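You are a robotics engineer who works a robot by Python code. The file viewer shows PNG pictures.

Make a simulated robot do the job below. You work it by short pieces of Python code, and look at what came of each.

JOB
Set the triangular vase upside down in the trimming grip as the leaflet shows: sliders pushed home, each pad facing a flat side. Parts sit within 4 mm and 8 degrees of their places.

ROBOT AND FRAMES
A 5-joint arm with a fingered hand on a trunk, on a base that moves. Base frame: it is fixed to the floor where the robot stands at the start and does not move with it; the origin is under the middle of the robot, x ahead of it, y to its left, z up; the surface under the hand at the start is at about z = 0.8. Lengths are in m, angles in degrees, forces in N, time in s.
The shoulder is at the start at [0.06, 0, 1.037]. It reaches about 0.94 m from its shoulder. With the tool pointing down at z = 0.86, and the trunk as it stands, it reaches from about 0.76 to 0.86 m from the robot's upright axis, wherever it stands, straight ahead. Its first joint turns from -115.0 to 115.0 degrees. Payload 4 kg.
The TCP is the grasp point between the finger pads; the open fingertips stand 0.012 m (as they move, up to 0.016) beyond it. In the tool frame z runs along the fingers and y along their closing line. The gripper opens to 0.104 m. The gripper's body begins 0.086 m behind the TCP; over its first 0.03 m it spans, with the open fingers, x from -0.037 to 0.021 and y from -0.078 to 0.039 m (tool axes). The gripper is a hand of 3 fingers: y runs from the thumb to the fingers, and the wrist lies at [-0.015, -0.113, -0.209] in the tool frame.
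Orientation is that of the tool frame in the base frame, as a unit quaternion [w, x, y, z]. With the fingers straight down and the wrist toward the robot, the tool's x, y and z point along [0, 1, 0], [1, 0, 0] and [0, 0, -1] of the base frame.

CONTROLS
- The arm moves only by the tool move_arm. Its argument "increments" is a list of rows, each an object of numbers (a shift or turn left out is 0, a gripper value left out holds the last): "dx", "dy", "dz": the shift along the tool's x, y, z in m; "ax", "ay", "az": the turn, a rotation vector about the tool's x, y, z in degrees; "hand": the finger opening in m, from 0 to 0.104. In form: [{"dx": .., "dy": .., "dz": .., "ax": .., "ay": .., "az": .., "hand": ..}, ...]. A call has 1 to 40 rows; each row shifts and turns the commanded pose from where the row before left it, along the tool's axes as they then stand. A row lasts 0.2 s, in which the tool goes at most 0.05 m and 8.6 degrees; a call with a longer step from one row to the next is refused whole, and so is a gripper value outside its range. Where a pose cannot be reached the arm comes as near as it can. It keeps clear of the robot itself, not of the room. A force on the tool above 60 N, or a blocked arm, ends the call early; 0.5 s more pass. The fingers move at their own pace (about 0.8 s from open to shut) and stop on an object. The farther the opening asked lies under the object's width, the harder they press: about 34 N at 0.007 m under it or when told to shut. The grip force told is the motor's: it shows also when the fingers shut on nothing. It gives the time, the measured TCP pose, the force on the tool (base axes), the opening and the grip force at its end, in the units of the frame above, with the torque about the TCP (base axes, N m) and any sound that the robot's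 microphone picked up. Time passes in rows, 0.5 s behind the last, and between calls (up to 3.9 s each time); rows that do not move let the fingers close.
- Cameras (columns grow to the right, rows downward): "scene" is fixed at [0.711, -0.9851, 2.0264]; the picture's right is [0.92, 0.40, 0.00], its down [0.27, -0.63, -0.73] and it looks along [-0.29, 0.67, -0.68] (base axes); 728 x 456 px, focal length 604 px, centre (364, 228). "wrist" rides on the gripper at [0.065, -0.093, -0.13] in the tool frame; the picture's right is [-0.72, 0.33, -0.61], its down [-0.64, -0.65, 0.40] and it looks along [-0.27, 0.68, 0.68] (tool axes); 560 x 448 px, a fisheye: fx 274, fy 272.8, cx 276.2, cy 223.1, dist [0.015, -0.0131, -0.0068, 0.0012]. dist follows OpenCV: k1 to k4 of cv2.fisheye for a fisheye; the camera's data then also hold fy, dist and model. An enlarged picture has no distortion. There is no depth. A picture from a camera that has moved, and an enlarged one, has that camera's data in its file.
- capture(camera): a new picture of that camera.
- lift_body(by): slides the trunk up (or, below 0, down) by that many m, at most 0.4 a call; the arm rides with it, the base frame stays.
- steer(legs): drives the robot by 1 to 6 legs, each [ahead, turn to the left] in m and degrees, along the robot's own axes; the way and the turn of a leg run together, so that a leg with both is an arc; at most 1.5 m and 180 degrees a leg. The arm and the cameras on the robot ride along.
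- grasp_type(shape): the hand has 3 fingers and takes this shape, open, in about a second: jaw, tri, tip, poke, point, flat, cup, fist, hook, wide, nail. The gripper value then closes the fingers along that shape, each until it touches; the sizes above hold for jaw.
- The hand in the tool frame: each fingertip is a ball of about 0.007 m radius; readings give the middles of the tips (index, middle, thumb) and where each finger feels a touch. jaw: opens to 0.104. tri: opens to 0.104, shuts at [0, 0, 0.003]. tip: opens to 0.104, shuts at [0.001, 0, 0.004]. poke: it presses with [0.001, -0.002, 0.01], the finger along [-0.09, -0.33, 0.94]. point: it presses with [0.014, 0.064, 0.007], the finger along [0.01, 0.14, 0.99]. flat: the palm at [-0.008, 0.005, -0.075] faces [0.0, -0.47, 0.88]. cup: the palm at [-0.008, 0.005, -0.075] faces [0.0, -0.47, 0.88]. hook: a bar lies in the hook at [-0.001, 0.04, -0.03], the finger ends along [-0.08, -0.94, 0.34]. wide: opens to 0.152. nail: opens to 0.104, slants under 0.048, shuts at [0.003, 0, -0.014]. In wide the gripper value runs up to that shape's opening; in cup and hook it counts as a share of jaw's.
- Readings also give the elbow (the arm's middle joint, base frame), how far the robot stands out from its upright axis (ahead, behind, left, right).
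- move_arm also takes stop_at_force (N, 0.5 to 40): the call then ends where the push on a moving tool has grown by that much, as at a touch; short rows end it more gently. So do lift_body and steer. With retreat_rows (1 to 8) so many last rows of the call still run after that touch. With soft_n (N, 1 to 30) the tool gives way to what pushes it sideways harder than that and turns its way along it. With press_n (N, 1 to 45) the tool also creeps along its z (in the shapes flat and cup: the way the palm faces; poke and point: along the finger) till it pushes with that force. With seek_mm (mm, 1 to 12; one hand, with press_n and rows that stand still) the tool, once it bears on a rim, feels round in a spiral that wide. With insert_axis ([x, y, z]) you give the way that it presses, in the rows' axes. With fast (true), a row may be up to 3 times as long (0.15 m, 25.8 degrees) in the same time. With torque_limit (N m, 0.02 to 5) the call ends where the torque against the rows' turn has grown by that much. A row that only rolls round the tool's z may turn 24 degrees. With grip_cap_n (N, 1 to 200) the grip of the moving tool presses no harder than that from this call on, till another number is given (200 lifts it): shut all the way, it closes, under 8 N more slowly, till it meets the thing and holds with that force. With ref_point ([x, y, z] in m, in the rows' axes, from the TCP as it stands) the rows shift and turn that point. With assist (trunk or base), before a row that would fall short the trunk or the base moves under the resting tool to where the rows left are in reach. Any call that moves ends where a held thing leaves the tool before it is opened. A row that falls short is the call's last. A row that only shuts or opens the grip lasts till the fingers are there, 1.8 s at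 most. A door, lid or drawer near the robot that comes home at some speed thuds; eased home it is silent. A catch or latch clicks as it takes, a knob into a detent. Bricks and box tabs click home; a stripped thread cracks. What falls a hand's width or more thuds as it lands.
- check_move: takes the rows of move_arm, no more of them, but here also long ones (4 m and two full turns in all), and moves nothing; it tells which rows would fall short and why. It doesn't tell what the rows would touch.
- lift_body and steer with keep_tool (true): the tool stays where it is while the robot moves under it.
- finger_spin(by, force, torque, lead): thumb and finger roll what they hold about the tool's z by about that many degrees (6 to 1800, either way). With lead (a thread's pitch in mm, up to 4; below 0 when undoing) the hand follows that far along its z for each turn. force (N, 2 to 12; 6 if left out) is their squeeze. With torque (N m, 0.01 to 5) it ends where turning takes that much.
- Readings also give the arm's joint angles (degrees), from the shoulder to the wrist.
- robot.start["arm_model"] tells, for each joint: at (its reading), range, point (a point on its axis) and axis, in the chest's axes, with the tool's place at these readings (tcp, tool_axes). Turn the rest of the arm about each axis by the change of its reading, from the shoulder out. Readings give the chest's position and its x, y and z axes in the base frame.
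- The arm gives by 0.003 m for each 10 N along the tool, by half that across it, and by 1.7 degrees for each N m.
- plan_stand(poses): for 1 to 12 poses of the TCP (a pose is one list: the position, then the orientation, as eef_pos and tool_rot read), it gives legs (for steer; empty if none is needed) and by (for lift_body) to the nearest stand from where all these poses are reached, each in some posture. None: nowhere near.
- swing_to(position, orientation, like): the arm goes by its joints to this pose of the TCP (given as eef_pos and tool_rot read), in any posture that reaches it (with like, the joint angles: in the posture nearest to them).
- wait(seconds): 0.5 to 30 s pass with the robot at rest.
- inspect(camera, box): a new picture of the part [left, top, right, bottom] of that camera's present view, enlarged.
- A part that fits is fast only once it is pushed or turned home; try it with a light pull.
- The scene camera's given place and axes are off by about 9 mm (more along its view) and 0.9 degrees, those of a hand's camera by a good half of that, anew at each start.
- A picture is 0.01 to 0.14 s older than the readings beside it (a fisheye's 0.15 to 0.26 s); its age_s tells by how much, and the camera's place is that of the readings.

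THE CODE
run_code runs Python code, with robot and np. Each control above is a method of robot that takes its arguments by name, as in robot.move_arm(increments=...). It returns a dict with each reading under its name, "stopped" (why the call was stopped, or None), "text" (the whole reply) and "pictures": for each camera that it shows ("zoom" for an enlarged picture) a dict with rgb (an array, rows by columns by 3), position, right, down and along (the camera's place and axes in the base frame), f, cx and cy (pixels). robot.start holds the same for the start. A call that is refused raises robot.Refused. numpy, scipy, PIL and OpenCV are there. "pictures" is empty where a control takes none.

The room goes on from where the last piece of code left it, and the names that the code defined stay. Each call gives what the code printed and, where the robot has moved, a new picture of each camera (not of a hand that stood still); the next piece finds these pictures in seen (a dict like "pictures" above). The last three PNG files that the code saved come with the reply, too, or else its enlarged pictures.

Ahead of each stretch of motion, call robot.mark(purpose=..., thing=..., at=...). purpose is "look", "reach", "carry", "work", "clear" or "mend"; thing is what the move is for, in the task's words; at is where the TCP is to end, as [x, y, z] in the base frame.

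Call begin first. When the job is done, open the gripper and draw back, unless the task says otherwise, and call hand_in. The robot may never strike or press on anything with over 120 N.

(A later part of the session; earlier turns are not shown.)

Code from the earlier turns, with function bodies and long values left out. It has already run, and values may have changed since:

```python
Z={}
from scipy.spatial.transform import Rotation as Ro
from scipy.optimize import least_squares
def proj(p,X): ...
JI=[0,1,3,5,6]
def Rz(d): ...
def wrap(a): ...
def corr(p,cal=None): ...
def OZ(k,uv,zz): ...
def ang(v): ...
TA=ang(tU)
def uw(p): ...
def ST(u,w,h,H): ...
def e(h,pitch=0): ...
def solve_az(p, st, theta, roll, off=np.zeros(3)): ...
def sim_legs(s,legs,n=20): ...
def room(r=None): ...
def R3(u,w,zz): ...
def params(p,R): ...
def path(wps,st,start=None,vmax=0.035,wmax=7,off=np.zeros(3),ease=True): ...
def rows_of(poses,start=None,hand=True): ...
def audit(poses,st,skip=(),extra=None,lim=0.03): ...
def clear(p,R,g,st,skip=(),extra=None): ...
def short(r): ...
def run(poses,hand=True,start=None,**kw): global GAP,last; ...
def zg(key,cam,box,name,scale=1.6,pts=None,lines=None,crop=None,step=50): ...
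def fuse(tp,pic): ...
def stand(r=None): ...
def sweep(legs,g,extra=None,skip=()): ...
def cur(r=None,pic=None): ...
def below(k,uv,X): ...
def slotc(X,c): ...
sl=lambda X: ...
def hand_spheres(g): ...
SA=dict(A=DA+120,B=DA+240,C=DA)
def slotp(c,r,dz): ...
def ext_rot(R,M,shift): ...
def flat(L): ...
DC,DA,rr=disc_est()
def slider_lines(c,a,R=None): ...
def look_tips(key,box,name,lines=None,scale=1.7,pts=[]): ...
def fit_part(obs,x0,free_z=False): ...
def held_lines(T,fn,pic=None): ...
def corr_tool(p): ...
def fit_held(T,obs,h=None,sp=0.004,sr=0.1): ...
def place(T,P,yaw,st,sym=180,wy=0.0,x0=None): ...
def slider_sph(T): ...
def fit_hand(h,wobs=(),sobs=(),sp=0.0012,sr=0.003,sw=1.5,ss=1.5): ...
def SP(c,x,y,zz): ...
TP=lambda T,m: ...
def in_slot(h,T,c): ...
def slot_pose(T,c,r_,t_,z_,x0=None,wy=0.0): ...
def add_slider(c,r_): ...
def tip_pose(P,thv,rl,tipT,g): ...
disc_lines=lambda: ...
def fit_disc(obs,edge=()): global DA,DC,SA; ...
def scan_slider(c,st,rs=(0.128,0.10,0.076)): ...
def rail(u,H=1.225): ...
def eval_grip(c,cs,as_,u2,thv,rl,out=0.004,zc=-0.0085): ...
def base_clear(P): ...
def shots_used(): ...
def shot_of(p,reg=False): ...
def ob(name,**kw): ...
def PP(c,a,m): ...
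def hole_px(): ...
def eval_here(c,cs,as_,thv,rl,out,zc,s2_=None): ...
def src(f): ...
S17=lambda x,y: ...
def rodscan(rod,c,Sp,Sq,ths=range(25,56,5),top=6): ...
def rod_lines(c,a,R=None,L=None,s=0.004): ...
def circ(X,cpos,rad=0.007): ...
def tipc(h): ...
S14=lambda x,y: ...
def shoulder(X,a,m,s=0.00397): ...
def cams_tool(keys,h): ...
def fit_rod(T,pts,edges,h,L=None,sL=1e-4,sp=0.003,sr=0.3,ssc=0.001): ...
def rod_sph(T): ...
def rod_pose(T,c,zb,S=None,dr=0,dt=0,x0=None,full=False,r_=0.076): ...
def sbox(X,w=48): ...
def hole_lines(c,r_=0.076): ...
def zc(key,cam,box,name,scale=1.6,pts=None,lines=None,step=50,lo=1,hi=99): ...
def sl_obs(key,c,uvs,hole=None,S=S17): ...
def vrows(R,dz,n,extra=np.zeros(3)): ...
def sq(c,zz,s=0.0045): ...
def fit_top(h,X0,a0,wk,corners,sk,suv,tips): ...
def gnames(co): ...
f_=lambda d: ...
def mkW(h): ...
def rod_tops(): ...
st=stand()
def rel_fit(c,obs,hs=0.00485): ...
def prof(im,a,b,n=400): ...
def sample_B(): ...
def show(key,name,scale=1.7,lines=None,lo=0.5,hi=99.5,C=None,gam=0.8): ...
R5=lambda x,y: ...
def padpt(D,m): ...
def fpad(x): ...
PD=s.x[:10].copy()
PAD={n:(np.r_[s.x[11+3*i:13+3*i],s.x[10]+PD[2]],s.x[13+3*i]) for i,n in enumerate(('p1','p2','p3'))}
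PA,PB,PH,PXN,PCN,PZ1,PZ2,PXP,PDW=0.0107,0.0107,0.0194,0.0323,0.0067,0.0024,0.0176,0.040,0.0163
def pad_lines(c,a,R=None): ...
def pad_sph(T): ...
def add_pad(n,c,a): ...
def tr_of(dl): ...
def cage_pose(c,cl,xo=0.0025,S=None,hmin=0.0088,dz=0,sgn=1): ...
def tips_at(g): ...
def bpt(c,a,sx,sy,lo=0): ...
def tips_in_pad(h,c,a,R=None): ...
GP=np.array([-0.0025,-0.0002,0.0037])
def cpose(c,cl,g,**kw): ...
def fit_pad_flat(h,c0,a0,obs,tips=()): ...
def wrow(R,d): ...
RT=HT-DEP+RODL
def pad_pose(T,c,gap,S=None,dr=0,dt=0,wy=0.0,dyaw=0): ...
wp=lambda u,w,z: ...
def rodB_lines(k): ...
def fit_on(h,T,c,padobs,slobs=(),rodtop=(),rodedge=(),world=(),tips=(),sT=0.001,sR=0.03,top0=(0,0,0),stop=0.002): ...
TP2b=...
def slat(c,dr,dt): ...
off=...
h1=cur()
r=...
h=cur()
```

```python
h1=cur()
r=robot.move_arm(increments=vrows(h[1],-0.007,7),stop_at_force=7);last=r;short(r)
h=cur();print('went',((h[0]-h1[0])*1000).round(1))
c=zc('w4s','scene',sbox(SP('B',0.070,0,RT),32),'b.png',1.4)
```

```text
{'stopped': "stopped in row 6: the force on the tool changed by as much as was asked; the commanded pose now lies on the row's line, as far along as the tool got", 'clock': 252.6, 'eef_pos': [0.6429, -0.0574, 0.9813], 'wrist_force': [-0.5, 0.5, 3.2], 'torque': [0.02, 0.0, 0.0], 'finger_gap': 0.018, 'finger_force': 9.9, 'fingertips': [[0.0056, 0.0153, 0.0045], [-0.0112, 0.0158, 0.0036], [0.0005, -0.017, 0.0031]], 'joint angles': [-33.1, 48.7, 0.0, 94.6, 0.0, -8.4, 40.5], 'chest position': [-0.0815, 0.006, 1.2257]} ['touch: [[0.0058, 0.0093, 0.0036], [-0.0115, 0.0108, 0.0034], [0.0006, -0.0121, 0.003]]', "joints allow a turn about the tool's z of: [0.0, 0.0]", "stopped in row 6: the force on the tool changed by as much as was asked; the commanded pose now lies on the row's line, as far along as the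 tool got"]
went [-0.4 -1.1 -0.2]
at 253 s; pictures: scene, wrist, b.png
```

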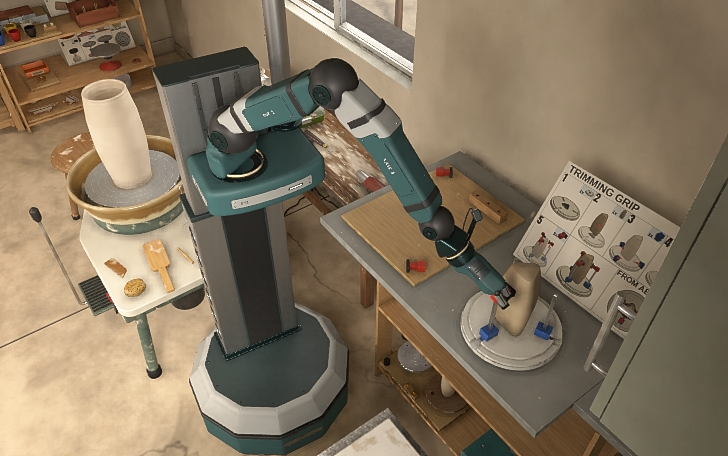

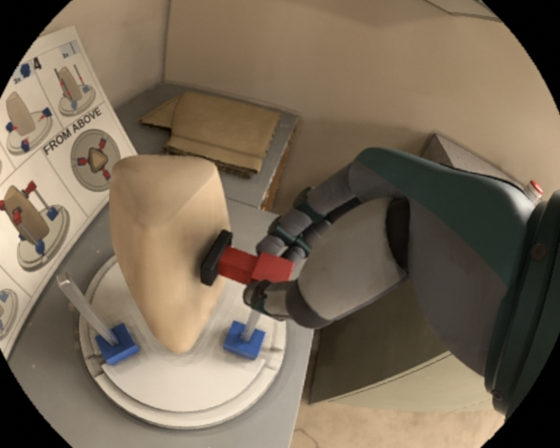

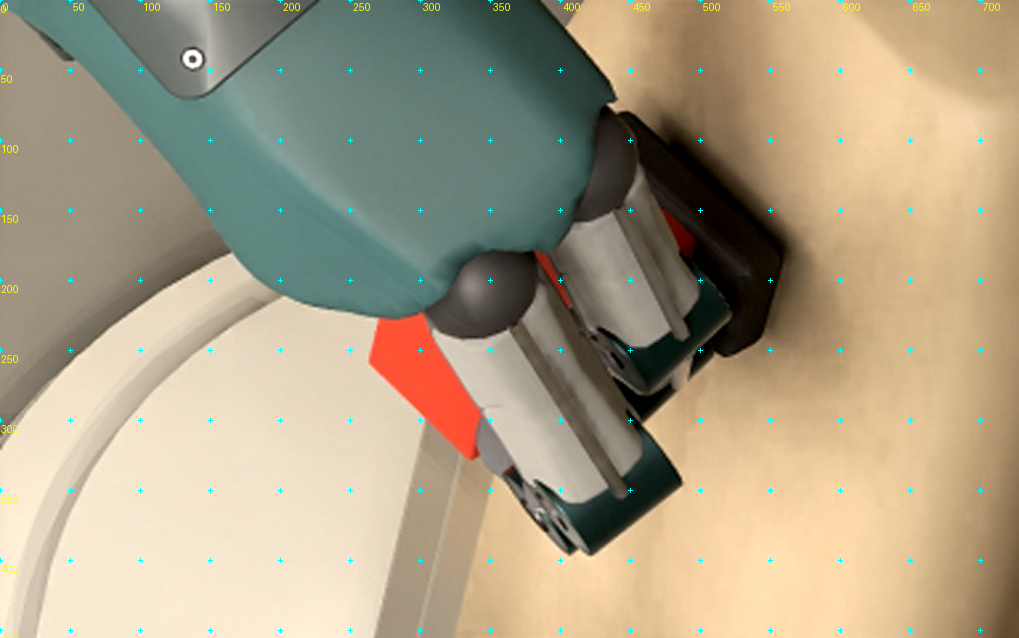

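```python
PDEP=0.012;PZ=RT-PDEP+PH
add_pad('padB',SP('B',0.076,0,PZ),SA['B']+180)
c3p,a3p=PAD['p3'];c1p,a1p=PAD['p1']
FM=np.array([-0.0025,0.0173,0.004]);FP=np.array([-0.0109,-0.0105,-0.008])
def diag_pose(c,a,sig,S,t_=None):
    P=c+Rz(a)@FP;cl=a-90-sig
    def f(x):
        R=solve_az(P,S,x[0],x[1],FM)[1];return [wrap(ang(R[:,1])-cl),np.degrees(np.arcsin(R[2,1]))-(t_ or 0)]
    x=least_squares(f,[37,0]).x;R=solve_az(P,S,*x,FM)[1];return P-R@FM,R,x
for legs in ([[0.31,0]],[[0.31,6]],[[0.31,10]],[[0.32,-6]]):
    P_=sim_legs(room(),legs,12);S=ST(*P_[-1],1.2257);print(legs,P_[-1].round(3))
    for cl in (140,105,95):
        P,t_,r_,dl=cage_pose(c3p,cl+TA,S=S,sgn=-1);p_,R_,_=tip_pose(P,t_,r_,GP,0.024) if False else (lambda R:(P-R@GP,R,0))(solve_az(P,S,t_,r_,GP)[1]);cc_,q,m=clear(p_,R_,0.024,S,skip=('p3',))
        T=(R_.T@(c3p-p_),R_.T@Rz(cl+TA-90));o=pad_pose(T,'A',-PDEP,S);c2_,q2,m2=clear(o[0],o[1],0.03,S,skip=('rodA',))
        print('  p3',cl,round(dl,1),round(m),f_(cc_),'| A err',round(o[3],1),round(m2),f_(c2_))
    p_,R_,x=diag_pose(c1p,a1p,47,S,-3);cc_,q,m=clear(p_,R_,0.032,S,skip=('p1',));T=(R_.T@(c1p-p_),R_.T@Rz(a1p));print('  p1',x.round(1),round(m),q[JI].round(),f_(cc_))
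    for b in (0.06,0.09,0.11):
        P2=sim_legs(P_[-1],[[b,0]],6);S2=ST(*P2[-1],1.2257);o=pad_pose(T,'C',-PDEP,S2);c2_,q2,m2=clear(o[0],o[1],0.032,S2,skip=('rodC',));print('    C',b,P2[-1].round(3),round(o[3],1),round(m2),f_(c2_),{k:float(v) for k,v in base_clear(P2).items() if v<0.05})
```

```text
[[0.31, 0]] [ 0.235 -0.076 -7.362]
  p3 140 27.9 -7 {'table': 0.014, 'board': -0.0} | A err 37.7 25 {'vase': 0.023}
  p3 105 -4.9 -5 {'table': 0.016, 'board': 0.001} | A err 1.8 29 {'vase': 0.026}
  p3 95 -14.3 -5 {'table': 0.015, 'board': 0.0} | A err -8.4 27 {'vase': 0.017}
  p1 [34.4 -9.9] 11 [-94.  53. 136. -43. -10.] {'self': 0.013, 'table': 0.016, 'board': 0.001}
    C 0.06 [ 0.295 -0.083 -7.362] -3.6 38 {'vase': 0.012} {}
    C 0.09 [ 0.325 -0.087 -7.362] -0.8 35 {'vase': 0.013} {}
    C 0.11 [ 0.345 -0.09  -7.362] 1.1 34 {'vase': 0.014} {'counter': 0.03}
[[0.31, 6]] [ 0.237 -0.06  -1.362]
  p3 140 27.1 -2 {'table': 0.014, 'board': -0.0} | A err 36.0 22 {'vase': 0.024}
  p3 105 -5.6 0 {'table': 0.016, 'board': 0.001} | A err 0.1 24 {'vase': 0.025}
  p3 95 -15.0 1 {'table': 0.015, 'board': 0.0} | A err -10.1 23 {'vase': 0.015}
  p1 [34.4 -9.8] 8 [-88.  53. 139. -47. -10.] {'self': -0.009, 'table': 0.016, 'board': 0.001}
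    C 0.06 [ 0.297 -0.061 -1.362] -5.2 32 {'vase': 0.012} {'shelf': 0.04}
    C 0.09 [ 0.327 -0.062 -1.362] -2.4 29 {'vase': 0.013} {'shelf': 0.04, 'counter': 0.047}
    C 0.11 [ 0.347 -0.062 -1.362] -0.5 27 {'vase': 0.013} {'shelf': 0.04, 'counter': 0.027}
[[0.31, 10]] [ 0.237 -0.049  2.638]
  p3 140 26.7 1 {'table': 0.014, 'board': -0.0} | A err 34.8 19 {'vase': 0.024}
  p3 105 -6.0 4 {'table': 0.016, 'board': 0.001} | A err -1.2 22 {'vase': 0.024}
  p3 95 -15.5 4 {'table': 0.015, 'board': 0.0} | A err -11.4 20 {'vase': 0.014}
  p1 [34.4 -9.8] 5 [-84.  54. 142. -50. -10.] {'self': -0.025, 'table': 0.016, 'board': 0.001}
    C 0.06 [ 0.297 -0.046  2.638] -6.2 29 {'vase': 0.012} {'shelf': 0.026}
    C 0.09 [ 0.327 -0.045  2.638] -3.6 25 {'vase': 0.012} {'shelf': 0.024, 'counter': 0.048}
    C 0.11 [ 0.347 -0.044  2.638] -1.7 23 {'vase': 0.013} {'shelf': 0.023, 'counter': 0.029}
[[0.32, -6]] [  0.243  -0.094 -13.362]
  p3 140 28.1 -13 {'table': 0.014, 'board': -0.0} | A err 39.6 29 {'vase': 0.022}
  p3 105 -4.7 -11 {'table': 0.016, 'board': 0.001} | A err 3.7 33 {'vase': 0.027}
  p3 95 -14.2 -11 {'table': 0.015, 'board': 0.0} | A err -6.5 31 {'vase': 0.019}
  p1 [34.3 -8.7] 11 [-101.   53.  132.  -39.   -9.] {'table': 0.016, 'board': 0.002}
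    C 0.06 [  0.301  -0.107 -13.362] -2.6 40 {'vase': 0.013} {}
    C 0.09 [  0.33   -0.114 -13.362] 0.2 37 {'vase': 0.014} {'counter': 0.044}
    C 0.11 [  0.35   -0.119 -13.362] 2.1 35 {'vase': 0.014} {'counter': 0.024}
at 253 s; pictures: none, as the robot has not moved
```

```python
def two_arcs(goal,s0=None):
    s0=s0 or room()
    def f(x):
        E=sim_legs(s0,[[x[0],x[1]],[x[2],x[3]]],2)[-1];return [(E[0]-goal[0])*100,(E[1]-goal[1])*100,(E[2]-goal[2])*0.3,(x[0]-x[2])*1]
    x=least_squares(f,[0.15,0,0.15,0]).x;return [[round(float(x[0]),3),round(float(x[1]),1)],[round(float(x[2]),3),round(float(x[3]),1)]]
for goal in ((0.232,-0.10,8),(0.225,-0.11,7),(0.235,-0.09,8)):
    legs=two_arcs(goal);P_=sim_legs(room(),legs,12);S=ST(*P_[-1],1.2257);print(legs,P_[-1].round(3),{k:float(v) for k,v in base_clear(P_).items() if v<0.08})
    for cl in (140,105,95):
        P,t_,r_,dl=cage_pose(c3p,cl+TA,S=S,sgn=-1);R_=solve_az(P,S,t_,r_,GP)[1];p_=P-R_@GP;cc_,q,m=clear(p_,R_,0.024,S,skip=('p3',))
        T=(R_.T@(c3p-p_),R_.T@Rz(cl+TA-90));o=pad_pose(T,'A',-PDEP,S);c2_,q2,m2=clear(o[0],o[1],0.03,S,skip=('rodA',))
        print('  p3',cl,round(dl,1),q[JI].round(),f_(cc_),'| A err',round(o[3],1),round(m2),f_(c2_))
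    p_,R_,x=diag_pose(c1p,a1p,47,S,-3);cc_,q,m=clear(p_,R_,0.032,S,skip=('p1',));T=(R_.T@(c1p-p_),R_.T@Rz(a1p));print('  p1',x.round(1),round(m),q[JI].round(),f_(cc_))
    for b in (0.06,0.09,0.11):
        P2=sim_legs(P_[-1],[[b,0]],6);S2=ST(*P2[-1],1.2257);o=pad_pose(T,'C',-PDEP,S2);c2_,q2,m2=clear(o[0],o[1],0.032,S2,skip=('rodC',));print('    C',b,P2[-1].round(3),round(o[3],1),round(m2),f_(c2_),{k:float(v) for k,v in base_clear(P2).items() if v<0.05})
for k,nm in (('A','a.png'),('C','b.png')): show('top'+k,nm,1.4)
```

```text
[[0.157, -16.7], [0.157, 32.1]] [ 0.232 -0.1    8.038] {'shelf': 0.041, 'wleg': 0.042, 'wtable': 0.051, 'table': 0.067}
  p3 140 28.4 [-104.   79.   57.    1.  -36.] {'table': 0.014, 'board': -0.0} | A err 38.2 27 {'vase': 0.023}
  p3 105 -4.4 [-101.   81.   50.   12.    6.] {'table': 0.016, 'board': 0.001} | A err 2.4 31 {'vase': 0.026}
  p3 95 -13.9 [-101.   80.   53.    9.   17.] {'table': 0.015, 'board': 0.0} | A err -7.8 29 {'vase': 0.018}
  p1 [ 34.4 -10.4] 12 [-79.  53. 135. -42. -10.] {'self': 0.016, 'table': 0.016, 'board': 0.001}
    C 0.06 [ 0.291 -0.092  8.038] -3.9 37 {'vase': 0.012} {}
    C 0.09 [ 0.321 -0.087  8.038] -1.5 33 {'vase': 0.013} {}
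    C 0.11 [ 0.341 -0.085  8.038] 0.1 30 {'vase': 0.013} {'counter': 0.033}
[[0.155, -20.4], [0.155, 34.8]] [ 0.225 -0.11   7.038] {'shelf': 0.042, 'wleg': 0.042, 'wtable': 0.051, 'table': 0.064}
  p3 140 29.1 [-104.   80.   54.    2.  -37.] {'table': 0.014, 'board': -0.0} | A err 38.9 29 {'vase': 0.023}
  p3 105 -3.7 [-102.   83.   45.   14.    5.] {'table': 0.016, 'board': 0.001} | A err 3.1 33 {'vase': 0.026}
  p3 95 -13.2 [-101.   82.   49.   11.   17.] {'table': 0.015, 'board': 0.0} | A err -7.1 32 {'vase': 0.019}
  p1 [ 34.5 -11.4] 14 [-79.  53. 133. -40. -11.] {'self': 0.028, 'table': 0.016, 'board': 0.001}
    C 0.06 [ 0.285 -0.103  7.038] -2.9 40 {'vase': 0.012} {}
    C 0.09 [ 0.314 -0.099  7.038] -0.6 36 {'vase': 0.013} {}
    C 0.11 [ 0.334 -0.096  7.038] 1.1 33 {'vase': 0.013} {'counter': 0.04}
[[0.157, -12.9], [0.157, 28.2]] [ 0.235 -0.09   7.938] {'shelf': 0.04, 'wleg': 0.042, 'wtable': 0.051, 'table': 0.071}
  p3 140 27.9 [-104.   78.   60.   -0.  -36.] {'table': 0.014, 'board': -0.0} | A err 37.6 25 {'vase': 0.023}
  p3 105 -4.9 [-102.   79.   54.   10.    6.] {'table': 0.016, 'board': 0.001} | A err 1.7 29 {'vase': 0.026}
  p3 95 -14.3 [-101.   79.   57.    7.   18.] {'table': 0.015, 'board': 0.0} | A err -8.5 27 {'vase': 0.017}
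  p1 [ 34.4 -10.1] 11 [-79.  53. 136. -44. -10.] {'self': 0.007, 'table': 0.016, 'board': 0.001}
    C 0.06 [ 0.294 -0.082  7.938] -4.5 35 {'vase': 0.012} {}
    C 0.09 [ 0.324 -0.078  7.938] -2.1 31 {'vase': 0.013} {}
    C 0.11 [ 0.344 -0.075  7.938] -0.4 28 {'vase': 0.013} {'counter': 0.031}
at 253 s; pictures: a.png, b.png
```

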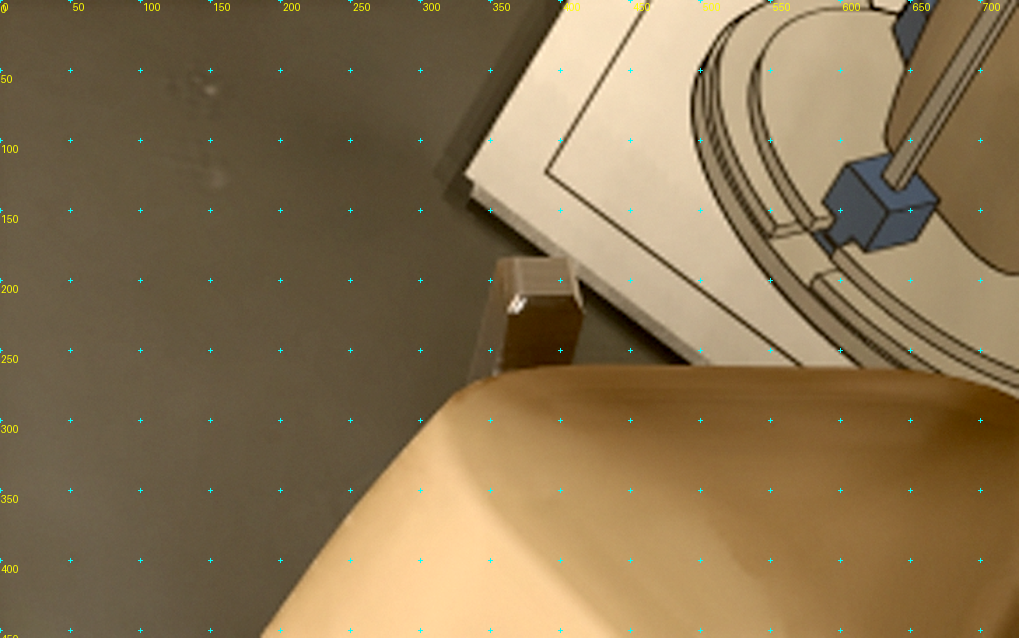

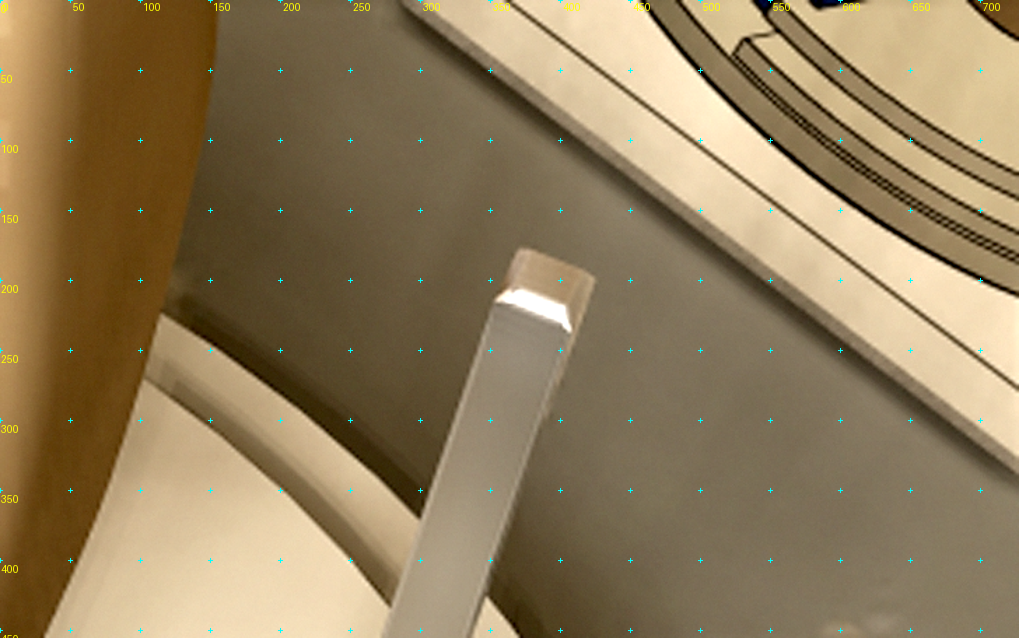

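```python
legs=[[0.155,-20.4],[0.155,34.8]]
robot.mark(purpose='clear',thing='red pad',at=[float(x) for x in h[0]+[0,0,0.04]])
r=robot.move_arm(increments=[dict(hand=0.034)]);last=r;short(r);GAP=0.034
h=cur();t0,r0=params(*h)
sh_=np.array([*st[:2],0])+0.06*e(st[2]);Ppre=sh_+0.63*e(st[2]+98)+[0,0,0.93]
W=[(h[0]+[0,0,0.026]+0.004*e(SA['B']),t0,r0,0.034),(h[0]+[0,0,0.042]+0.045*e(TA+205),t0,r0-4,0.034),(R3(0.33,0.40,0.99),42,5,0.034),(Ppre,43,-34,0.034)]
PS=path(W,st,start=h,vmax=0.042);audit(PS,st,lim=0.035)
robot.mark(purpose='reach',thing='red pad',at=[float(x) for x in c3p-[0,0,0.005]])
r=run(PS,hand=False,start=h)
sweep(legs,0.034)
def pad_nom(k): return pad_lines(SP(k,0.076,0,PZ),SA[k]+180)
c=zc('x1s','scene',sbox(SP('B',0.06,0,RT),28),'a.png',1.4,lines=pad_nom('B')[:1]+pad_nom('B')[7:8])
c=zg('x1a','scene',sbox(DC+[0,0,0.1],80),'c.png',1.4,lines=rod_tops()[::2]+hole_lines('B')+hole_lines('C'))
```

```text
{'stopped': None, 'clock': 253.5, 'eef_pos': [0.6414, -0.0564, 0.9803], 'wrist_force': [-0.9, 0.6, -0.4], 'torque': [-0.01, -0.01, -0.01], 'finger_gap': 0.0327, 'finger_force': 0.1, 'fingertips': [[0.0067, 0.0241, 0.0042], [-0.011, 0.0238, 0.0049], [0.0002, -0.0252, 0.0025]], 'joint angles': [-33.1, 48.8, 0.0, 94.6, 0.0, -8.5, 40.5], 'chest position': [-0.0813, 0.006, 1.2257]} ['mean force: [-0.13, 0.16, 1.32]', "joints allow a turn about the tool's z of: [0.0, 0.0]"]
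22 rows; joint margin 13.3 (21, array([-99.,  50.,  99., -13., -34.])) near: {'vase': (0.0333, 0), 'rodB': (0.0154, 0), 'padB': (0.0057, 0)}
{'stopped': None, 'clock': 258.3, 'eef_pos': [0.2847, 0.5133, 0.9283], 'wrist_force': [0.7, 0.7, 0.7], 'torque': [0.04, 0.0, -0.01], 'finger_gap': 0.0331, 'finger_force': 0.1, 'fingertips': [[0.0067, 0.0241, 0.0042], [-0.011, 0.0238, 0.0049], [0.0002, -0.0252, 0.0025]], 'joint angles': [-98.4, 50.3, 0.0, 99.1, 0.0, -12.1, -34.1], 'chest position': [-0.0812, 0.0062, 1.2257]} ["joints allow a turn about the tool's z of: [0.0, 0.0]"]
pos err mm [ 3.  -1.4 -1. ] rot err [-0.32  0.1  -0.14]
end [ 0.225 -0.109  7.03 ] {'shelf': 0.041, 'counter': 0.149, 'wleg': 0.042, 'wtable': 0.051, 'table': 0.063, 'ctop': 0.22} {}
at 258 s; pictures: scene, wrist, a.png, c.png
```

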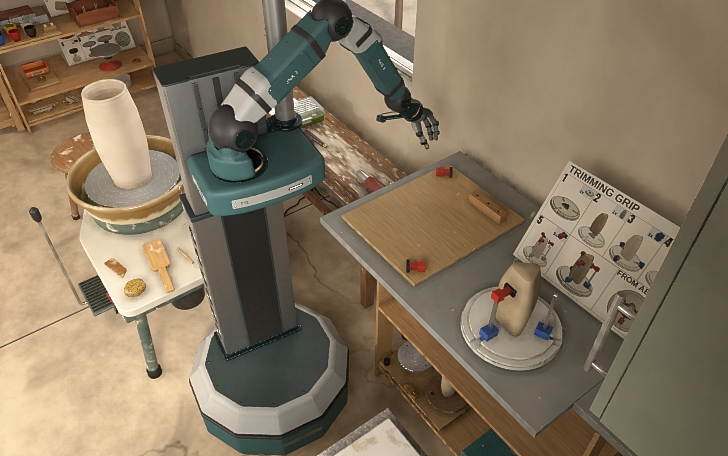

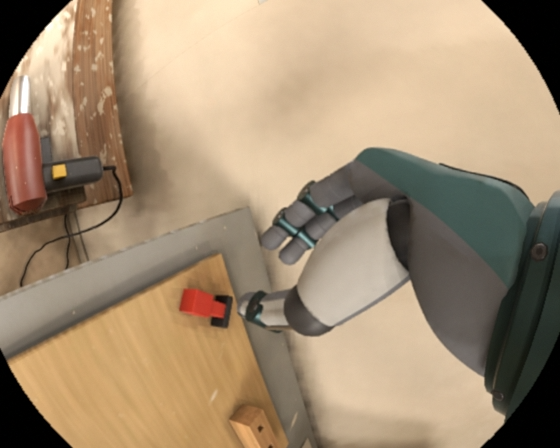

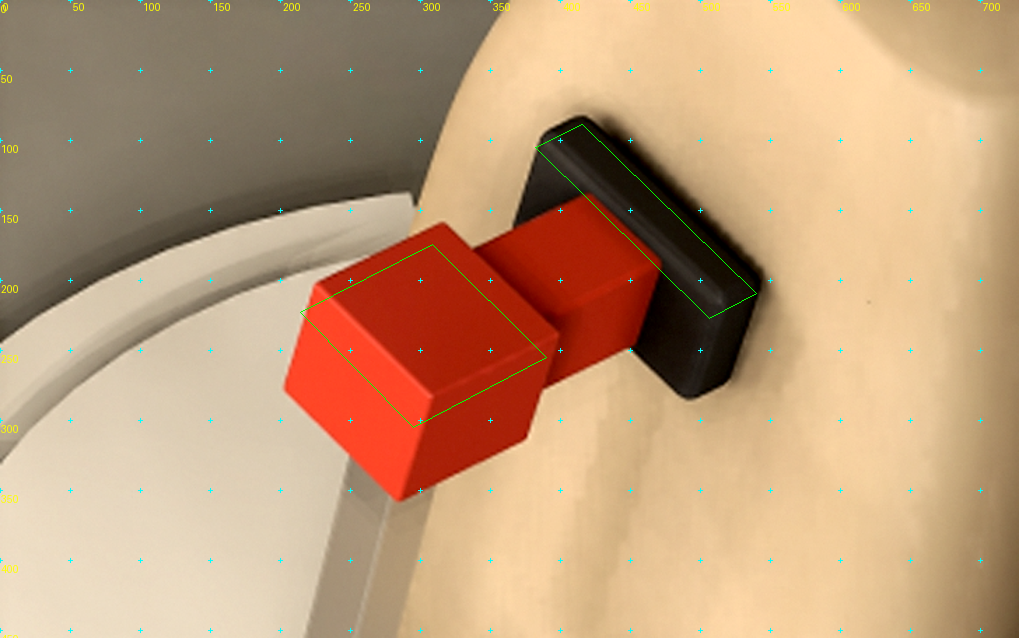

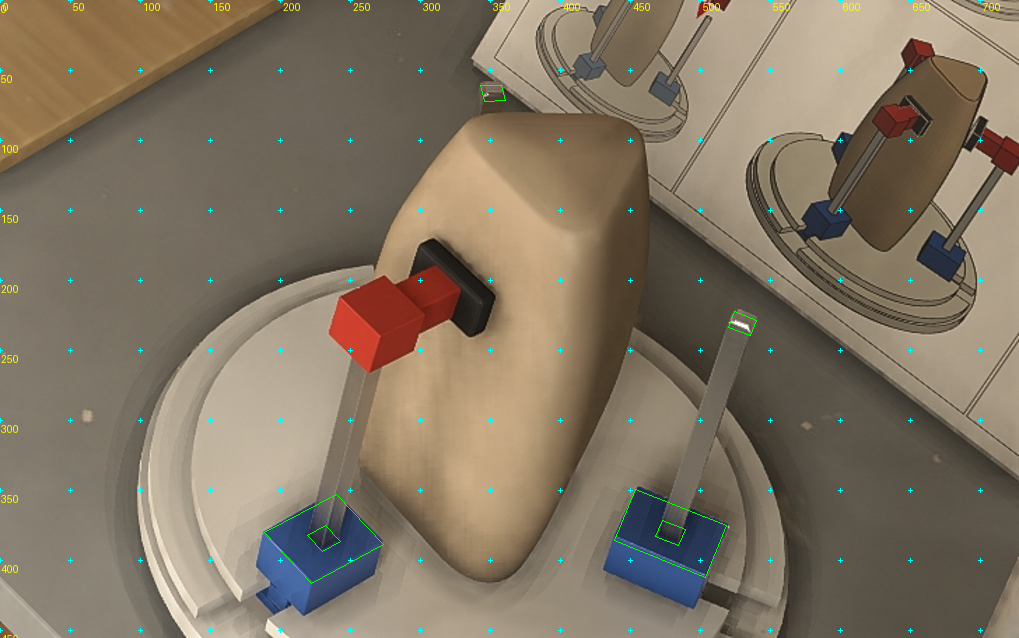

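```python
def fit_pad_world(k,obs,zfix=None,offs=None):
    C={o[0]:corr(Z[o[0]]) for o in obs};R0=Rz(SA[k])
    def un(x): return SP(k,0.076+x[0],x[1],PZ+x[2]),R0@Ro.from_rotvec(x[3:6]).as_matrix()@Rz(180)
    def f(x):
        c_,R=un(x);o=[]
        for key,S,L in obs: o+=list((proj(C[key],np.array([c_+R@padpt(PD,m) for m,_ in L]))-np.array([S(*u) for _,u in L])).ravel()/1.5)
        return np.r_[o,0 if zfix is None else (x[2]-zfix)/1e-5]
    s=least_squares(f,np.zeros(6),x_scale=[.001]*3+[.01]*3);c_,R=un(s.x)
    print('top r,t,z',(s.x[:3]*1000).round(1),'mouth',((R0.T@(c_+R@[0,0,-PH]-SP(k,0.076,0,PZ-PH)))*1000).round(1),'roll,pitch,yaw',np.degrees(s.x[3:6]).round(1),'rms',(f(s.x)[:-1].std()*1.5).round(2));return c_,R
oB=[('x1s',S14,[(('b',1,1,0),(443,222)),(('b',1,-1,0),(559,335)),(('b',-1,-1,0),(433,397)),(('b',-1,1,0),(315,286)),(('b',-1,1,1),(284,389)),(('b',-1,-1,1),(399,502)),(('b',1,-1,1),(526,438)),(('n',1,1,0),(586,194)),(('n',1,-1,0),(661,265)),(('n',1,-1,1),(634,347)),(('p',-1,1,0),(541,133)),(('p',1,1,0),(586,112)),(('p',1,-1,0),(766,287)),(('p',-1,-1,0),(722,308)),(('p',-1,-1,1),(687,403)),(('p',1,-1,1),(731,381))])]
for z_ in (0,0.001,0.002,0.003,0.004): fit_pad_world('B',oB,z_)
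for key,uv in (('w4s',(472,460)),('w3s',(470,457)),('w2s',(514,459)),('x1s',(399,502))):
    print(key,[(slotc(OZ(key,S14(*uv),DC[2]+PZ-PH+z_),'B')-[76+10.7,10.7,(PZ-PH)*1000]).round(1) for z_ in (0,0.002,0.0145)])
```

```text
top r,t,z [-4.2 -2.   0. ] mouth [-2.9 -2.1  0. ] roll,pitch,yaw [-0.5 -3.8  1. ] rms 1.55
top r,t,z [-3.5 -1.4  1. ] mouth [-2.2 -1.5  1. ] roll,pitch,yaw [-0.5 -3.9  1. ] rms 1.53
top r,t,z [-2.9 -0.8  2. ] mouth [-1.5 -1.   2. ] roll,pitch,yaw [-0.5 -3.9  1. ] rms 1.51
top r,t,z [-2.2 -0.3  3. ] mouth [-0.8 -0.4  3. ] roll,pitch,yaw [-0.5 -4.   1.1] rms 1.5
top r,t,z [-1.5  0.3  4. ] mouth [-0.1  0.1  4. ] roll,pitch,yaw [-0.5 -4.   1.1] rms 1.49
w4s [array([-2.6, -2. ,  0. ]), array([-1.2, -0.9,  2. ]), array([ 7.1,  6. , 14.5])]
w3s [array([-2.7, -2.6,  0. ]), array([-1.3, -1.5,  2. ]), array([ 7. ,  5.4, 14.5])]
w2s [array([-9.6, -8.3,  0. ]), array([-8.2, -7.2,  2. ]), array([ 0.2, -0.2, 14.5])]
x1s [array([-3.7, -2.3,  0. ]), array([-2.3, -1.2,  2. ]), array([ 6. ,  5.7, 14.5])]
at 258 s; pictures: none, as the robot has not moved
```

```python
PDEP=0.010;PZ=RT-PDEP+PH;add_pad('padB',SP('B',0.074,0,PZ),SA['B']+180)
r=robot.steer(legs=legs);last=r;short(r);st=stand();print(room());h=cur();print(uw(h[0]))
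p0=cpose(c3p,a3p+90-TA-3,0.034,xo=0.0015,hmin=0.0102,sgn=-1);thv,rl=params(*p0[:2]);pg=p0[0];print(thv,rl)
PS=path([(pg+[0,0,0.055]+0.02*e(TA-50),thv,rl,0.034),(pg+[0,0,0.028],thv,rl,0.034)],st,start=h,vmax=0.035);audit(PS,st,lim=0.035)
t=robot.check_move(increments=rows_of(PS,h,hand=False))['text'];print(t[:60]);assert 'every row' in t
r=run(PS+[PS[-1]],hand=False,start=h)
h=cur()
c=look_tips('y1',[180,200,310,330],'a.png',lines=pad_lines(c3p,a3p)[:2])
c=zg('y1s','scene',sbox(c3p+[0,0,0.015],32),'b.png',1.4,lines=tipc(h)+pad_lines(c3p,a3p)[:1])
```

```text
{'stopped': None, 'clock': 261.8, 'eef_pos': [0.3652, 0.37, 0.9278], 'wrist_force': [-0.6, 0.5, -0.4], 'torque': [-0.01, 0.01, -0.01], 'finger_gap': 0.0331, 'finger_force': 0.0, 'fingertips': [[0.0067, 0.0241, 0.0042], [-0.011, 0.0238, 0.0049], [0.0002, -0.0252, 0.0025]], 'joint angles': [-98.5, 50.3, 0.0, 99.2, 0.0, -12.2, -34.0], 'chest position': [0.1338, -0.2119, 1.2259]} []
(np.float64(0.225), np.float64(-0.113), np.float64(6.787700019510581))
[0.126 0.505]
42.010568371088624 -33.62667910318248
7 rows; joint margin 8.1 (6, array([-104.,   77.,   55.,    6.,  -34.])) near: {'board': (0.0291, 6), 'p3': (0.0162, 6)}
every row is in reach
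fingertips at the last pose, as now be
{'stopped': None, 'clock': 263.5, 'eef_pos': [0.3285, 0.5078, 0.8533], 'wrist_force': [-0.1, 1.4, 0.1], 'torque': [0.01, 0.01, 0.04], 'finger_gap': 0.0331, 'finger_force': 0.1, 'fingertips': [[0.0067, 0.0241, 0.0042], [-0.011, 0.0238, 0.0049], [0.0002, -0.0252, 0.0025]], 'joint angles': [-103.9, 77.2, 0.0, 54.7, 0.0, 6.4, -33.7], 'chest position': [0.1337, -0.2117, 1.2259]} ["joints allow a turn about the tool's z of: [0.0, 0.0]"]
pos err mm [ 0.7 -0.7 -3.1] rot err [-0.31 -0.03  0.01]
at 264 s; pictures: scene, wrist, a.png, b.png
```

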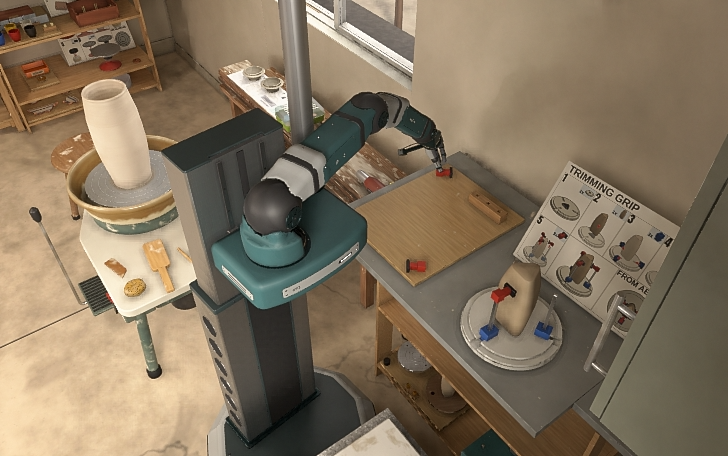

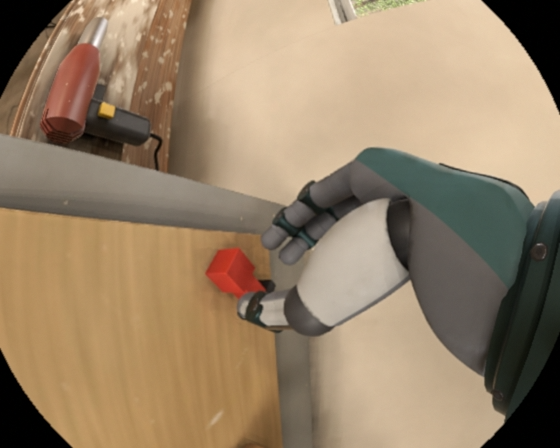

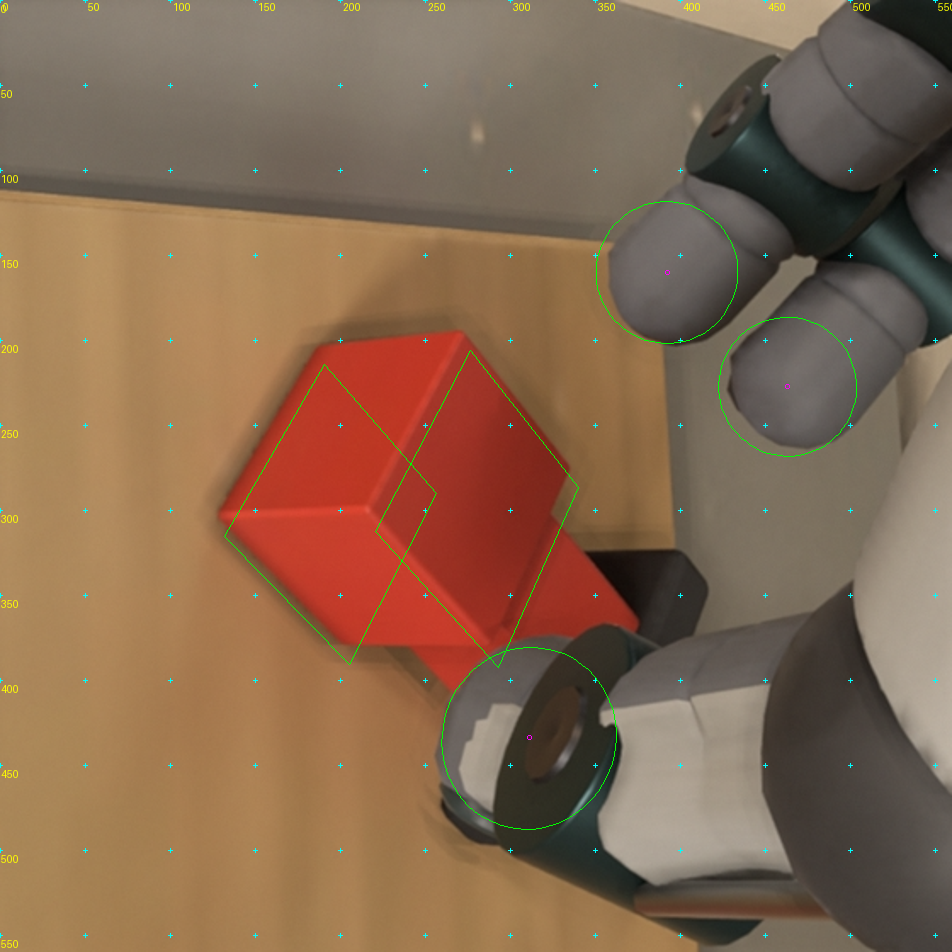

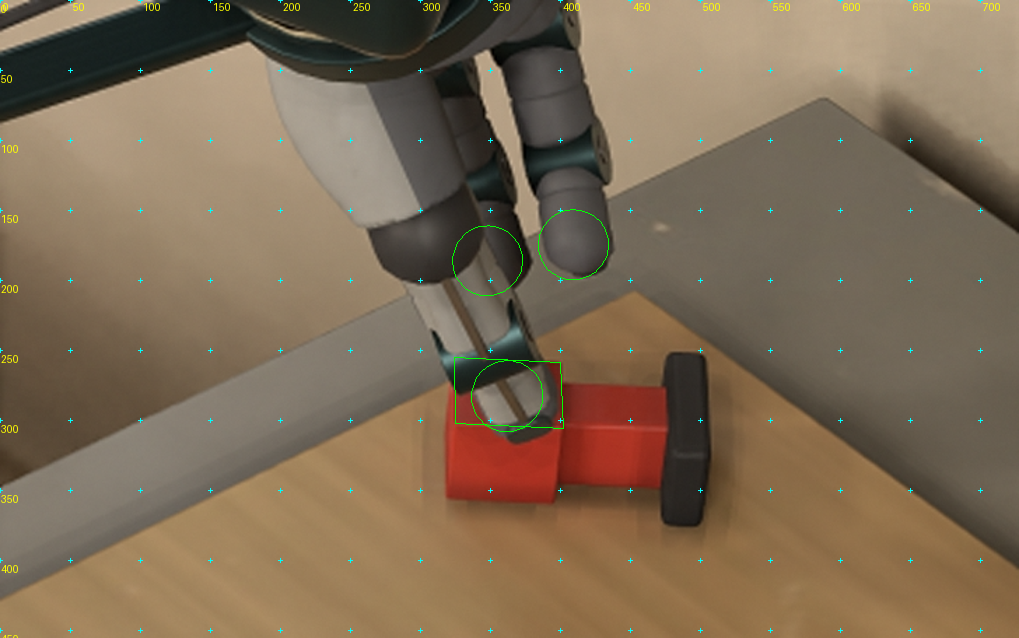

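```python
import inspect as _i
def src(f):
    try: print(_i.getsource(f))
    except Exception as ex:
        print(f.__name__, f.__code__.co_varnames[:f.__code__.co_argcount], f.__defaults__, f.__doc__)
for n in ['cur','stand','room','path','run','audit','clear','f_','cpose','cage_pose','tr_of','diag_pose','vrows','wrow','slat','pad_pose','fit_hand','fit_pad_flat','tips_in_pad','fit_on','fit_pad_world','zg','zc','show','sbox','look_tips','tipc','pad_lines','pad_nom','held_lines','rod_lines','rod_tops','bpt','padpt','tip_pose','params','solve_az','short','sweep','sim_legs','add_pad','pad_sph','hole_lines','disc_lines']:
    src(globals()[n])
print(last['text'])
```

```text
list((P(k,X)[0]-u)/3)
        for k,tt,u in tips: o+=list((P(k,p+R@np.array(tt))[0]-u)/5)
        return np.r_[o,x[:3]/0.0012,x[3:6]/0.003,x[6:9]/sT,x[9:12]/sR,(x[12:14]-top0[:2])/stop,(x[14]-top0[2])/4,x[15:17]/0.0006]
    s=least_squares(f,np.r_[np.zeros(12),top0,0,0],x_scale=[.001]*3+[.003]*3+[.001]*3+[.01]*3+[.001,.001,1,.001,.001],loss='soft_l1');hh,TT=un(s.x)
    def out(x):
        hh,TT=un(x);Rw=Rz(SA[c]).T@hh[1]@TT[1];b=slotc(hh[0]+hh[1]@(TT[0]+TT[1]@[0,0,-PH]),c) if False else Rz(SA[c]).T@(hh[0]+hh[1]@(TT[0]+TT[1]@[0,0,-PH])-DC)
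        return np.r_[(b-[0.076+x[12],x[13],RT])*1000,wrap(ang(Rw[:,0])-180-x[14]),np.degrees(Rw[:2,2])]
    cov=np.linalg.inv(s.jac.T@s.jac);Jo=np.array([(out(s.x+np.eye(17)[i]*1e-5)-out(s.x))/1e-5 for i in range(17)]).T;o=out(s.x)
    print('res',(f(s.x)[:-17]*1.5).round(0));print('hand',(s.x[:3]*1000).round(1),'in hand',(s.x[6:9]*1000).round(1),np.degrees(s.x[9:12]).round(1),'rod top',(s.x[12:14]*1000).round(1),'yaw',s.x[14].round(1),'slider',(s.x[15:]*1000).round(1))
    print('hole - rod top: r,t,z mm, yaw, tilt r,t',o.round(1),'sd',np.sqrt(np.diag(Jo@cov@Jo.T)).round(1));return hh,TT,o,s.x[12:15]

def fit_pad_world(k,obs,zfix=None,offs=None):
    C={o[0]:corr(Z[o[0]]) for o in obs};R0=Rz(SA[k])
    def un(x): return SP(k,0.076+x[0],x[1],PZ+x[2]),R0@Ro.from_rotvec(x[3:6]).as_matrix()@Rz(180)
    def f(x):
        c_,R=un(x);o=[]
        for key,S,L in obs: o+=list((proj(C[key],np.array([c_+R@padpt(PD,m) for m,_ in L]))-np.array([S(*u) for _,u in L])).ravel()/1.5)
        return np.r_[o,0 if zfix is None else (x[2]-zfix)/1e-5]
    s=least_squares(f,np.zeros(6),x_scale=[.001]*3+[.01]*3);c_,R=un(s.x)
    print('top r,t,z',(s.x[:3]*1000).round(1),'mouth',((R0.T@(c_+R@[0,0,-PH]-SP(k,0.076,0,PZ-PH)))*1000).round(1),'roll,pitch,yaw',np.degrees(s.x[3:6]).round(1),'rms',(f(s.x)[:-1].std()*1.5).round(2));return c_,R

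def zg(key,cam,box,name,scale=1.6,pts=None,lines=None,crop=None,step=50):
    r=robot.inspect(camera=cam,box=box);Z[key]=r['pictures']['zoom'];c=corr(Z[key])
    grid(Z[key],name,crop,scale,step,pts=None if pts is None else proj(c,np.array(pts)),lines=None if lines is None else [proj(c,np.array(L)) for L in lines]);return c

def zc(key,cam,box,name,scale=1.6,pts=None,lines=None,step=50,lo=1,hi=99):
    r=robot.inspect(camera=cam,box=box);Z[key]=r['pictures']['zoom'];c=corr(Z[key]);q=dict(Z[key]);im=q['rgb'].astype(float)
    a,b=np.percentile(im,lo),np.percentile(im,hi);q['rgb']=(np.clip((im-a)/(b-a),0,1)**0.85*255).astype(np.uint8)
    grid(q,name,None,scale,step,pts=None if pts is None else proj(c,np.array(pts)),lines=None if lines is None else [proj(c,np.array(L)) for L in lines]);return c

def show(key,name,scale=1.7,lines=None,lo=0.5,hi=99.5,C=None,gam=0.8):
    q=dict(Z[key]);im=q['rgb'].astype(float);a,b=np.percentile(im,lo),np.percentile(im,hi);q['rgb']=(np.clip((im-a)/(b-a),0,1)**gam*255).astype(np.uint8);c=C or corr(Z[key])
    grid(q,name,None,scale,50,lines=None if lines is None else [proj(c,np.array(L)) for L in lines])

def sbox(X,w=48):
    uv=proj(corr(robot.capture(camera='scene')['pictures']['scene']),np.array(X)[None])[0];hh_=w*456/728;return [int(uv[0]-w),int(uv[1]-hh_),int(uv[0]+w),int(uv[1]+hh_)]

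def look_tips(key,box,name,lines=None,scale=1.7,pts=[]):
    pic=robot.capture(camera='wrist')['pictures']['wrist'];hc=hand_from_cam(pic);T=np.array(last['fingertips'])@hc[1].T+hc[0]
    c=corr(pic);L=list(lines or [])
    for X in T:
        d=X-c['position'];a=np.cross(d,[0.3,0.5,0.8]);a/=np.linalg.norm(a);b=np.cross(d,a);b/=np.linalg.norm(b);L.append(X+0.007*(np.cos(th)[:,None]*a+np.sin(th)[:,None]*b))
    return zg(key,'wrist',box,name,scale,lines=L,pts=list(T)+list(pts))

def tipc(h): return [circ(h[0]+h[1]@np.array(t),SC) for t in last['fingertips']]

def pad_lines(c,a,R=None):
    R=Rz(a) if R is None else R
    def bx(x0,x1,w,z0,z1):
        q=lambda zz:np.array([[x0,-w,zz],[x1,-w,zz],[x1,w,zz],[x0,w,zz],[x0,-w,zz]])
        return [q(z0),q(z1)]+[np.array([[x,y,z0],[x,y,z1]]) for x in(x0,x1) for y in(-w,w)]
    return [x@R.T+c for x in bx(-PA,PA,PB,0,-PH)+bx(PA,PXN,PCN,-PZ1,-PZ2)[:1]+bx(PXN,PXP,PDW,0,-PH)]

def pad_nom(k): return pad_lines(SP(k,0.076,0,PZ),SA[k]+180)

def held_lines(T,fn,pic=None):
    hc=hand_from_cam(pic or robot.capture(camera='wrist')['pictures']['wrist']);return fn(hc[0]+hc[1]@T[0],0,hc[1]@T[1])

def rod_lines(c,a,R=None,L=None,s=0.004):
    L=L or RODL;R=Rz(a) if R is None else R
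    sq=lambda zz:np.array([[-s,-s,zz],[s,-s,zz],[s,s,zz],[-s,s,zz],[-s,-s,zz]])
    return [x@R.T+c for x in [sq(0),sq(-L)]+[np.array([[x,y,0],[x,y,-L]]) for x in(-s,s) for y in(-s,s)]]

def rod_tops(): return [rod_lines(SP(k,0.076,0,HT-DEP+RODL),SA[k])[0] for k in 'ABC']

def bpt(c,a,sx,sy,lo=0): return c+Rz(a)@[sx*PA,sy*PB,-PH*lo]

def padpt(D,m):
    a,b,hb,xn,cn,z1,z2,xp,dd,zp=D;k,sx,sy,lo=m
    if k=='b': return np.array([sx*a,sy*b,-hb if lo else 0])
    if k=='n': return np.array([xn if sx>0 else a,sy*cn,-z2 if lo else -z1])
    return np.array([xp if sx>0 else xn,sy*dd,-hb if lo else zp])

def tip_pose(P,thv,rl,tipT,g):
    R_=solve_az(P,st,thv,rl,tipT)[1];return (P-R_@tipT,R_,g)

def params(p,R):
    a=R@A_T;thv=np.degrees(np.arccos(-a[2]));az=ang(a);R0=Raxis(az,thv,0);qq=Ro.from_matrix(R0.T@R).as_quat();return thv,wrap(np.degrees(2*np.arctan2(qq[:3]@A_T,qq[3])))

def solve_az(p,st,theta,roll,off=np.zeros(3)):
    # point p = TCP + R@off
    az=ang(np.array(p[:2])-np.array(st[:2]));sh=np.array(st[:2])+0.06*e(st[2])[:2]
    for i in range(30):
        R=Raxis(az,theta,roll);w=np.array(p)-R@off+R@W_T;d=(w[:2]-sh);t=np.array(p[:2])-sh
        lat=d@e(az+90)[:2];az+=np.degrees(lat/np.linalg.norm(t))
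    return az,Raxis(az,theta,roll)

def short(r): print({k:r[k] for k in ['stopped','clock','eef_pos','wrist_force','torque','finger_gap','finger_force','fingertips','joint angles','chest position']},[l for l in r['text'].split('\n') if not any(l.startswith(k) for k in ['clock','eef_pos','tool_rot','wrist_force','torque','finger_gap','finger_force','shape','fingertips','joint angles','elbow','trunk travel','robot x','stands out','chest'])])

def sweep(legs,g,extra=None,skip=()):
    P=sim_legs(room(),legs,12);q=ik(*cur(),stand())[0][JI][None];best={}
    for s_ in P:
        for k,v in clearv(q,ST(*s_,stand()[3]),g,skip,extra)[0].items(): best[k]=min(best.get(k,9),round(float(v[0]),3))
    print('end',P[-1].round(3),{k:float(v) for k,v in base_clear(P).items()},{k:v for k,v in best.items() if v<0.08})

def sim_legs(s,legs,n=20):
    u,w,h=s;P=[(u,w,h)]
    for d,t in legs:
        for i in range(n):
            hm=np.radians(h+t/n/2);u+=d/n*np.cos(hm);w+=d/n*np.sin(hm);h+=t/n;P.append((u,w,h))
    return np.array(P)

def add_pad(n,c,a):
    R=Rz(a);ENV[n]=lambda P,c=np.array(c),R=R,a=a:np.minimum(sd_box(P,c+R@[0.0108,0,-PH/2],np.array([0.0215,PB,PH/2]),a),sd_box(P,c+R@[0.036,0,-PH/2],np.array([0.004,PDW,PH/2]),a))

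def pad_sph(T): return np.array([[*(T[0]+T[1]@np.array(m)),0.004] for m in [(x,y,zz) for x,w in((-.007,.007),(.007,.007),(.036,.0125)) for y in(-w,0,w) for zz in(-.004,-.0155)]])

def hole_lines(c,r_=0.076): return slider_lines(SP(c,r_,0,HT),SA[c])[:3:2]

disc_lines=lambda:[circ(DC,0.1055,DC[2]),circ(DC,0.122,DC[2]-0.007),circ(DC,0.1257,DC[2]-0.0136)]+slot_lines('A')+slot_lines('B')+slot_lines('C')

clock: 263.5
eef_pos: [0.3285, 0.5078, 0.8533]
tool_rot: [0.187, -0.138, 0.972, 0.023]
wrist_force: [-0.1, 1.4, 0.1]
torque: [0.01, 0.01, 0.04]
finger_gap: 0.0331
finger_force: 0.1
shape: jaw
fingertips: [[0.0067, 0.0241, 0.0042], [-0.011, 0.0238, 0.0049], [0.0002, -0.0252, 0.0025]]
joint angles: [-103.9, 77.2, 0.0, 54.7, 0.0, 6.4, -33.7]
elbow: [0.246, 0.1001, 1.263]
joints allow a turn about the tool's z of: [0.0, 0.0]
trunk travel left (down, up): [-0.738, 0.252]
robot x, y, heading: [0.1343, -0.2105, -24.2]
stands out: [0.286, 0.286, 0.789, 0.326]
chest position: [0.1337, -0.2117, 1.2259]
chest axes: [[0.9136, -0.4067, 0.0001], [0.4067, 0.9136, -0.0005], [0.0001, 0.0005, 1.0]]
at 264 s; pictures: none, as the robot has not moved
```

```python
print(type(S17),S17(100,100),S14(100,100),GP,GAP,st,stand())
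wo=[('y1',bpt(c3p,a3p,*m),S17(*u)) for m,u in [((-1,1),(462,330)),((1,1),(571,467)),((1,-1),(491,645)),((-1,-1),(367,510)),((-1,1,1),(319,345)),((-1,-1,1),(217,515)),((1,-1,1),(342,644))]]
h=cur()
h1=fit_hand(h,wo,[('y1s',last['fingertips'][1],S14(578,238))])
tips_in_pad(h1,c3p,a3p)
print(pg[0]-h1[0], pg[0]-h[0], np.degrees(Ro.from_matrix(pg[1]@h1[1].T).as_rotvec()))
show('y1','a.png',1.7,lines=pad_lines(c3p,a3p))
show('y1s','b.png',1.4,lines=pad_lines(c3p,a3p)+tipc(h1))
import PIL.Image as Im
Im.fromarray(robot.capture(camera='scene')['pictures']['scene']['rgb']).resize((1456,912)).save('c.png')
```

```text
<class 'function'> (58.82352941176471, 58.82352941176471) (71.42857142857143, 71.42857142857143) [-0.0025 -0.0002  0.0037] 0.034 (np.float64(0.1353), np.float64(-0.2119), np.float64(-23.991576667794977), np.float64(1.2264)) (np.float64(0.13520000000000001), np.float64(-0.2117), np.float64(-23.99681105745724), np.float64(1.2264))
hand corr mm [ 1.3 -0.9  1. ] deg [-0.02 -0.03  0.01] res [ 0.  0. -0.  0. -0.  0.  0. -1. -1.  0.  0.  0.  0. -0.  0.  2.]
tips in pad frame (x to plate, y, height above its underside) mm [[-4.2, 22.5, 35.2], [12.4, 21.3, 41.1], [-1.4, -27.0, 39.6]] closing line 136.9 pad 50.0
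Traceback (most recent call last):
  File "code207", line 6, in <module>
    print(pg[0]-h1[0], pg[0]-h[0], np.degrees(Ro.from_matrix(pg[1]@h1[1].T).as_rotvec()))
                                                             ~~~~~^~~~~~~~
ValueError: matmul: Input operand 0 does not have enough dimensions (has 0, gufunc core with signature (n?,k),(k,m?)->(n?,m?) requires 1)
at 264 s; pictures: none, as the robot has not moved
```

```python
print(pg,thv,rl)
pc=cpose(c3p,137,0.034,xo=0.0015,hmin=0.0102,sgn=-1)
print(pc[0]-h1[0], pc[0]-h[0], np.degrees(Ro.from_matrix(pc[1]@h1[1].T).as_rotvec()))
show('y1','a.png',1.7,lines=pad_lines(c3p,a3p))
show('y1s','b.png',1.4,lines=pad_lines(c3p,a3p)+tipc(h1))
import PIL.Image as Im
Im.fromarray(robot.capture(camera='scene')['pictures']['scene']['rgb']).resize((1456,912)).save('c.png')
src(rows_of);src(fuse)
```

```text
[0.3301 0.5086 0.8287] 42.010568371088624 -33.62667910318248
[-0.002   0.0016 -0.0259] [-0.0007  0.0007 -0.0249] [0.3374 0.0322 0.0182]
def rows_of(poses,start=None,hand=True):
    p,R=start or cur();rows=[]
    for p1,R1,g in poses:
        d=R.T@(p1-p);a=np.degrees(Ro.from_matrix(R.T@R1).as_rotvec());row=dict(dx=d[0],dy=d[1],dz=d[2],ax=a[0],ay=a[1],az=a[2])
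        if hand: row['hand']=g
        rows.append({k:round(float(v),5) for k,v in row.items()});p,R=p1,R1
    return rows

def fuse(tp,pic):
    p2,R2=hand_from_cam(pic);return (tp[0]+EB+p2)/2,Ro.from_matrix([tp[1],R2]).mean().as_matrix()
at 264 s; pictures: a.png, b.png, c.png
```

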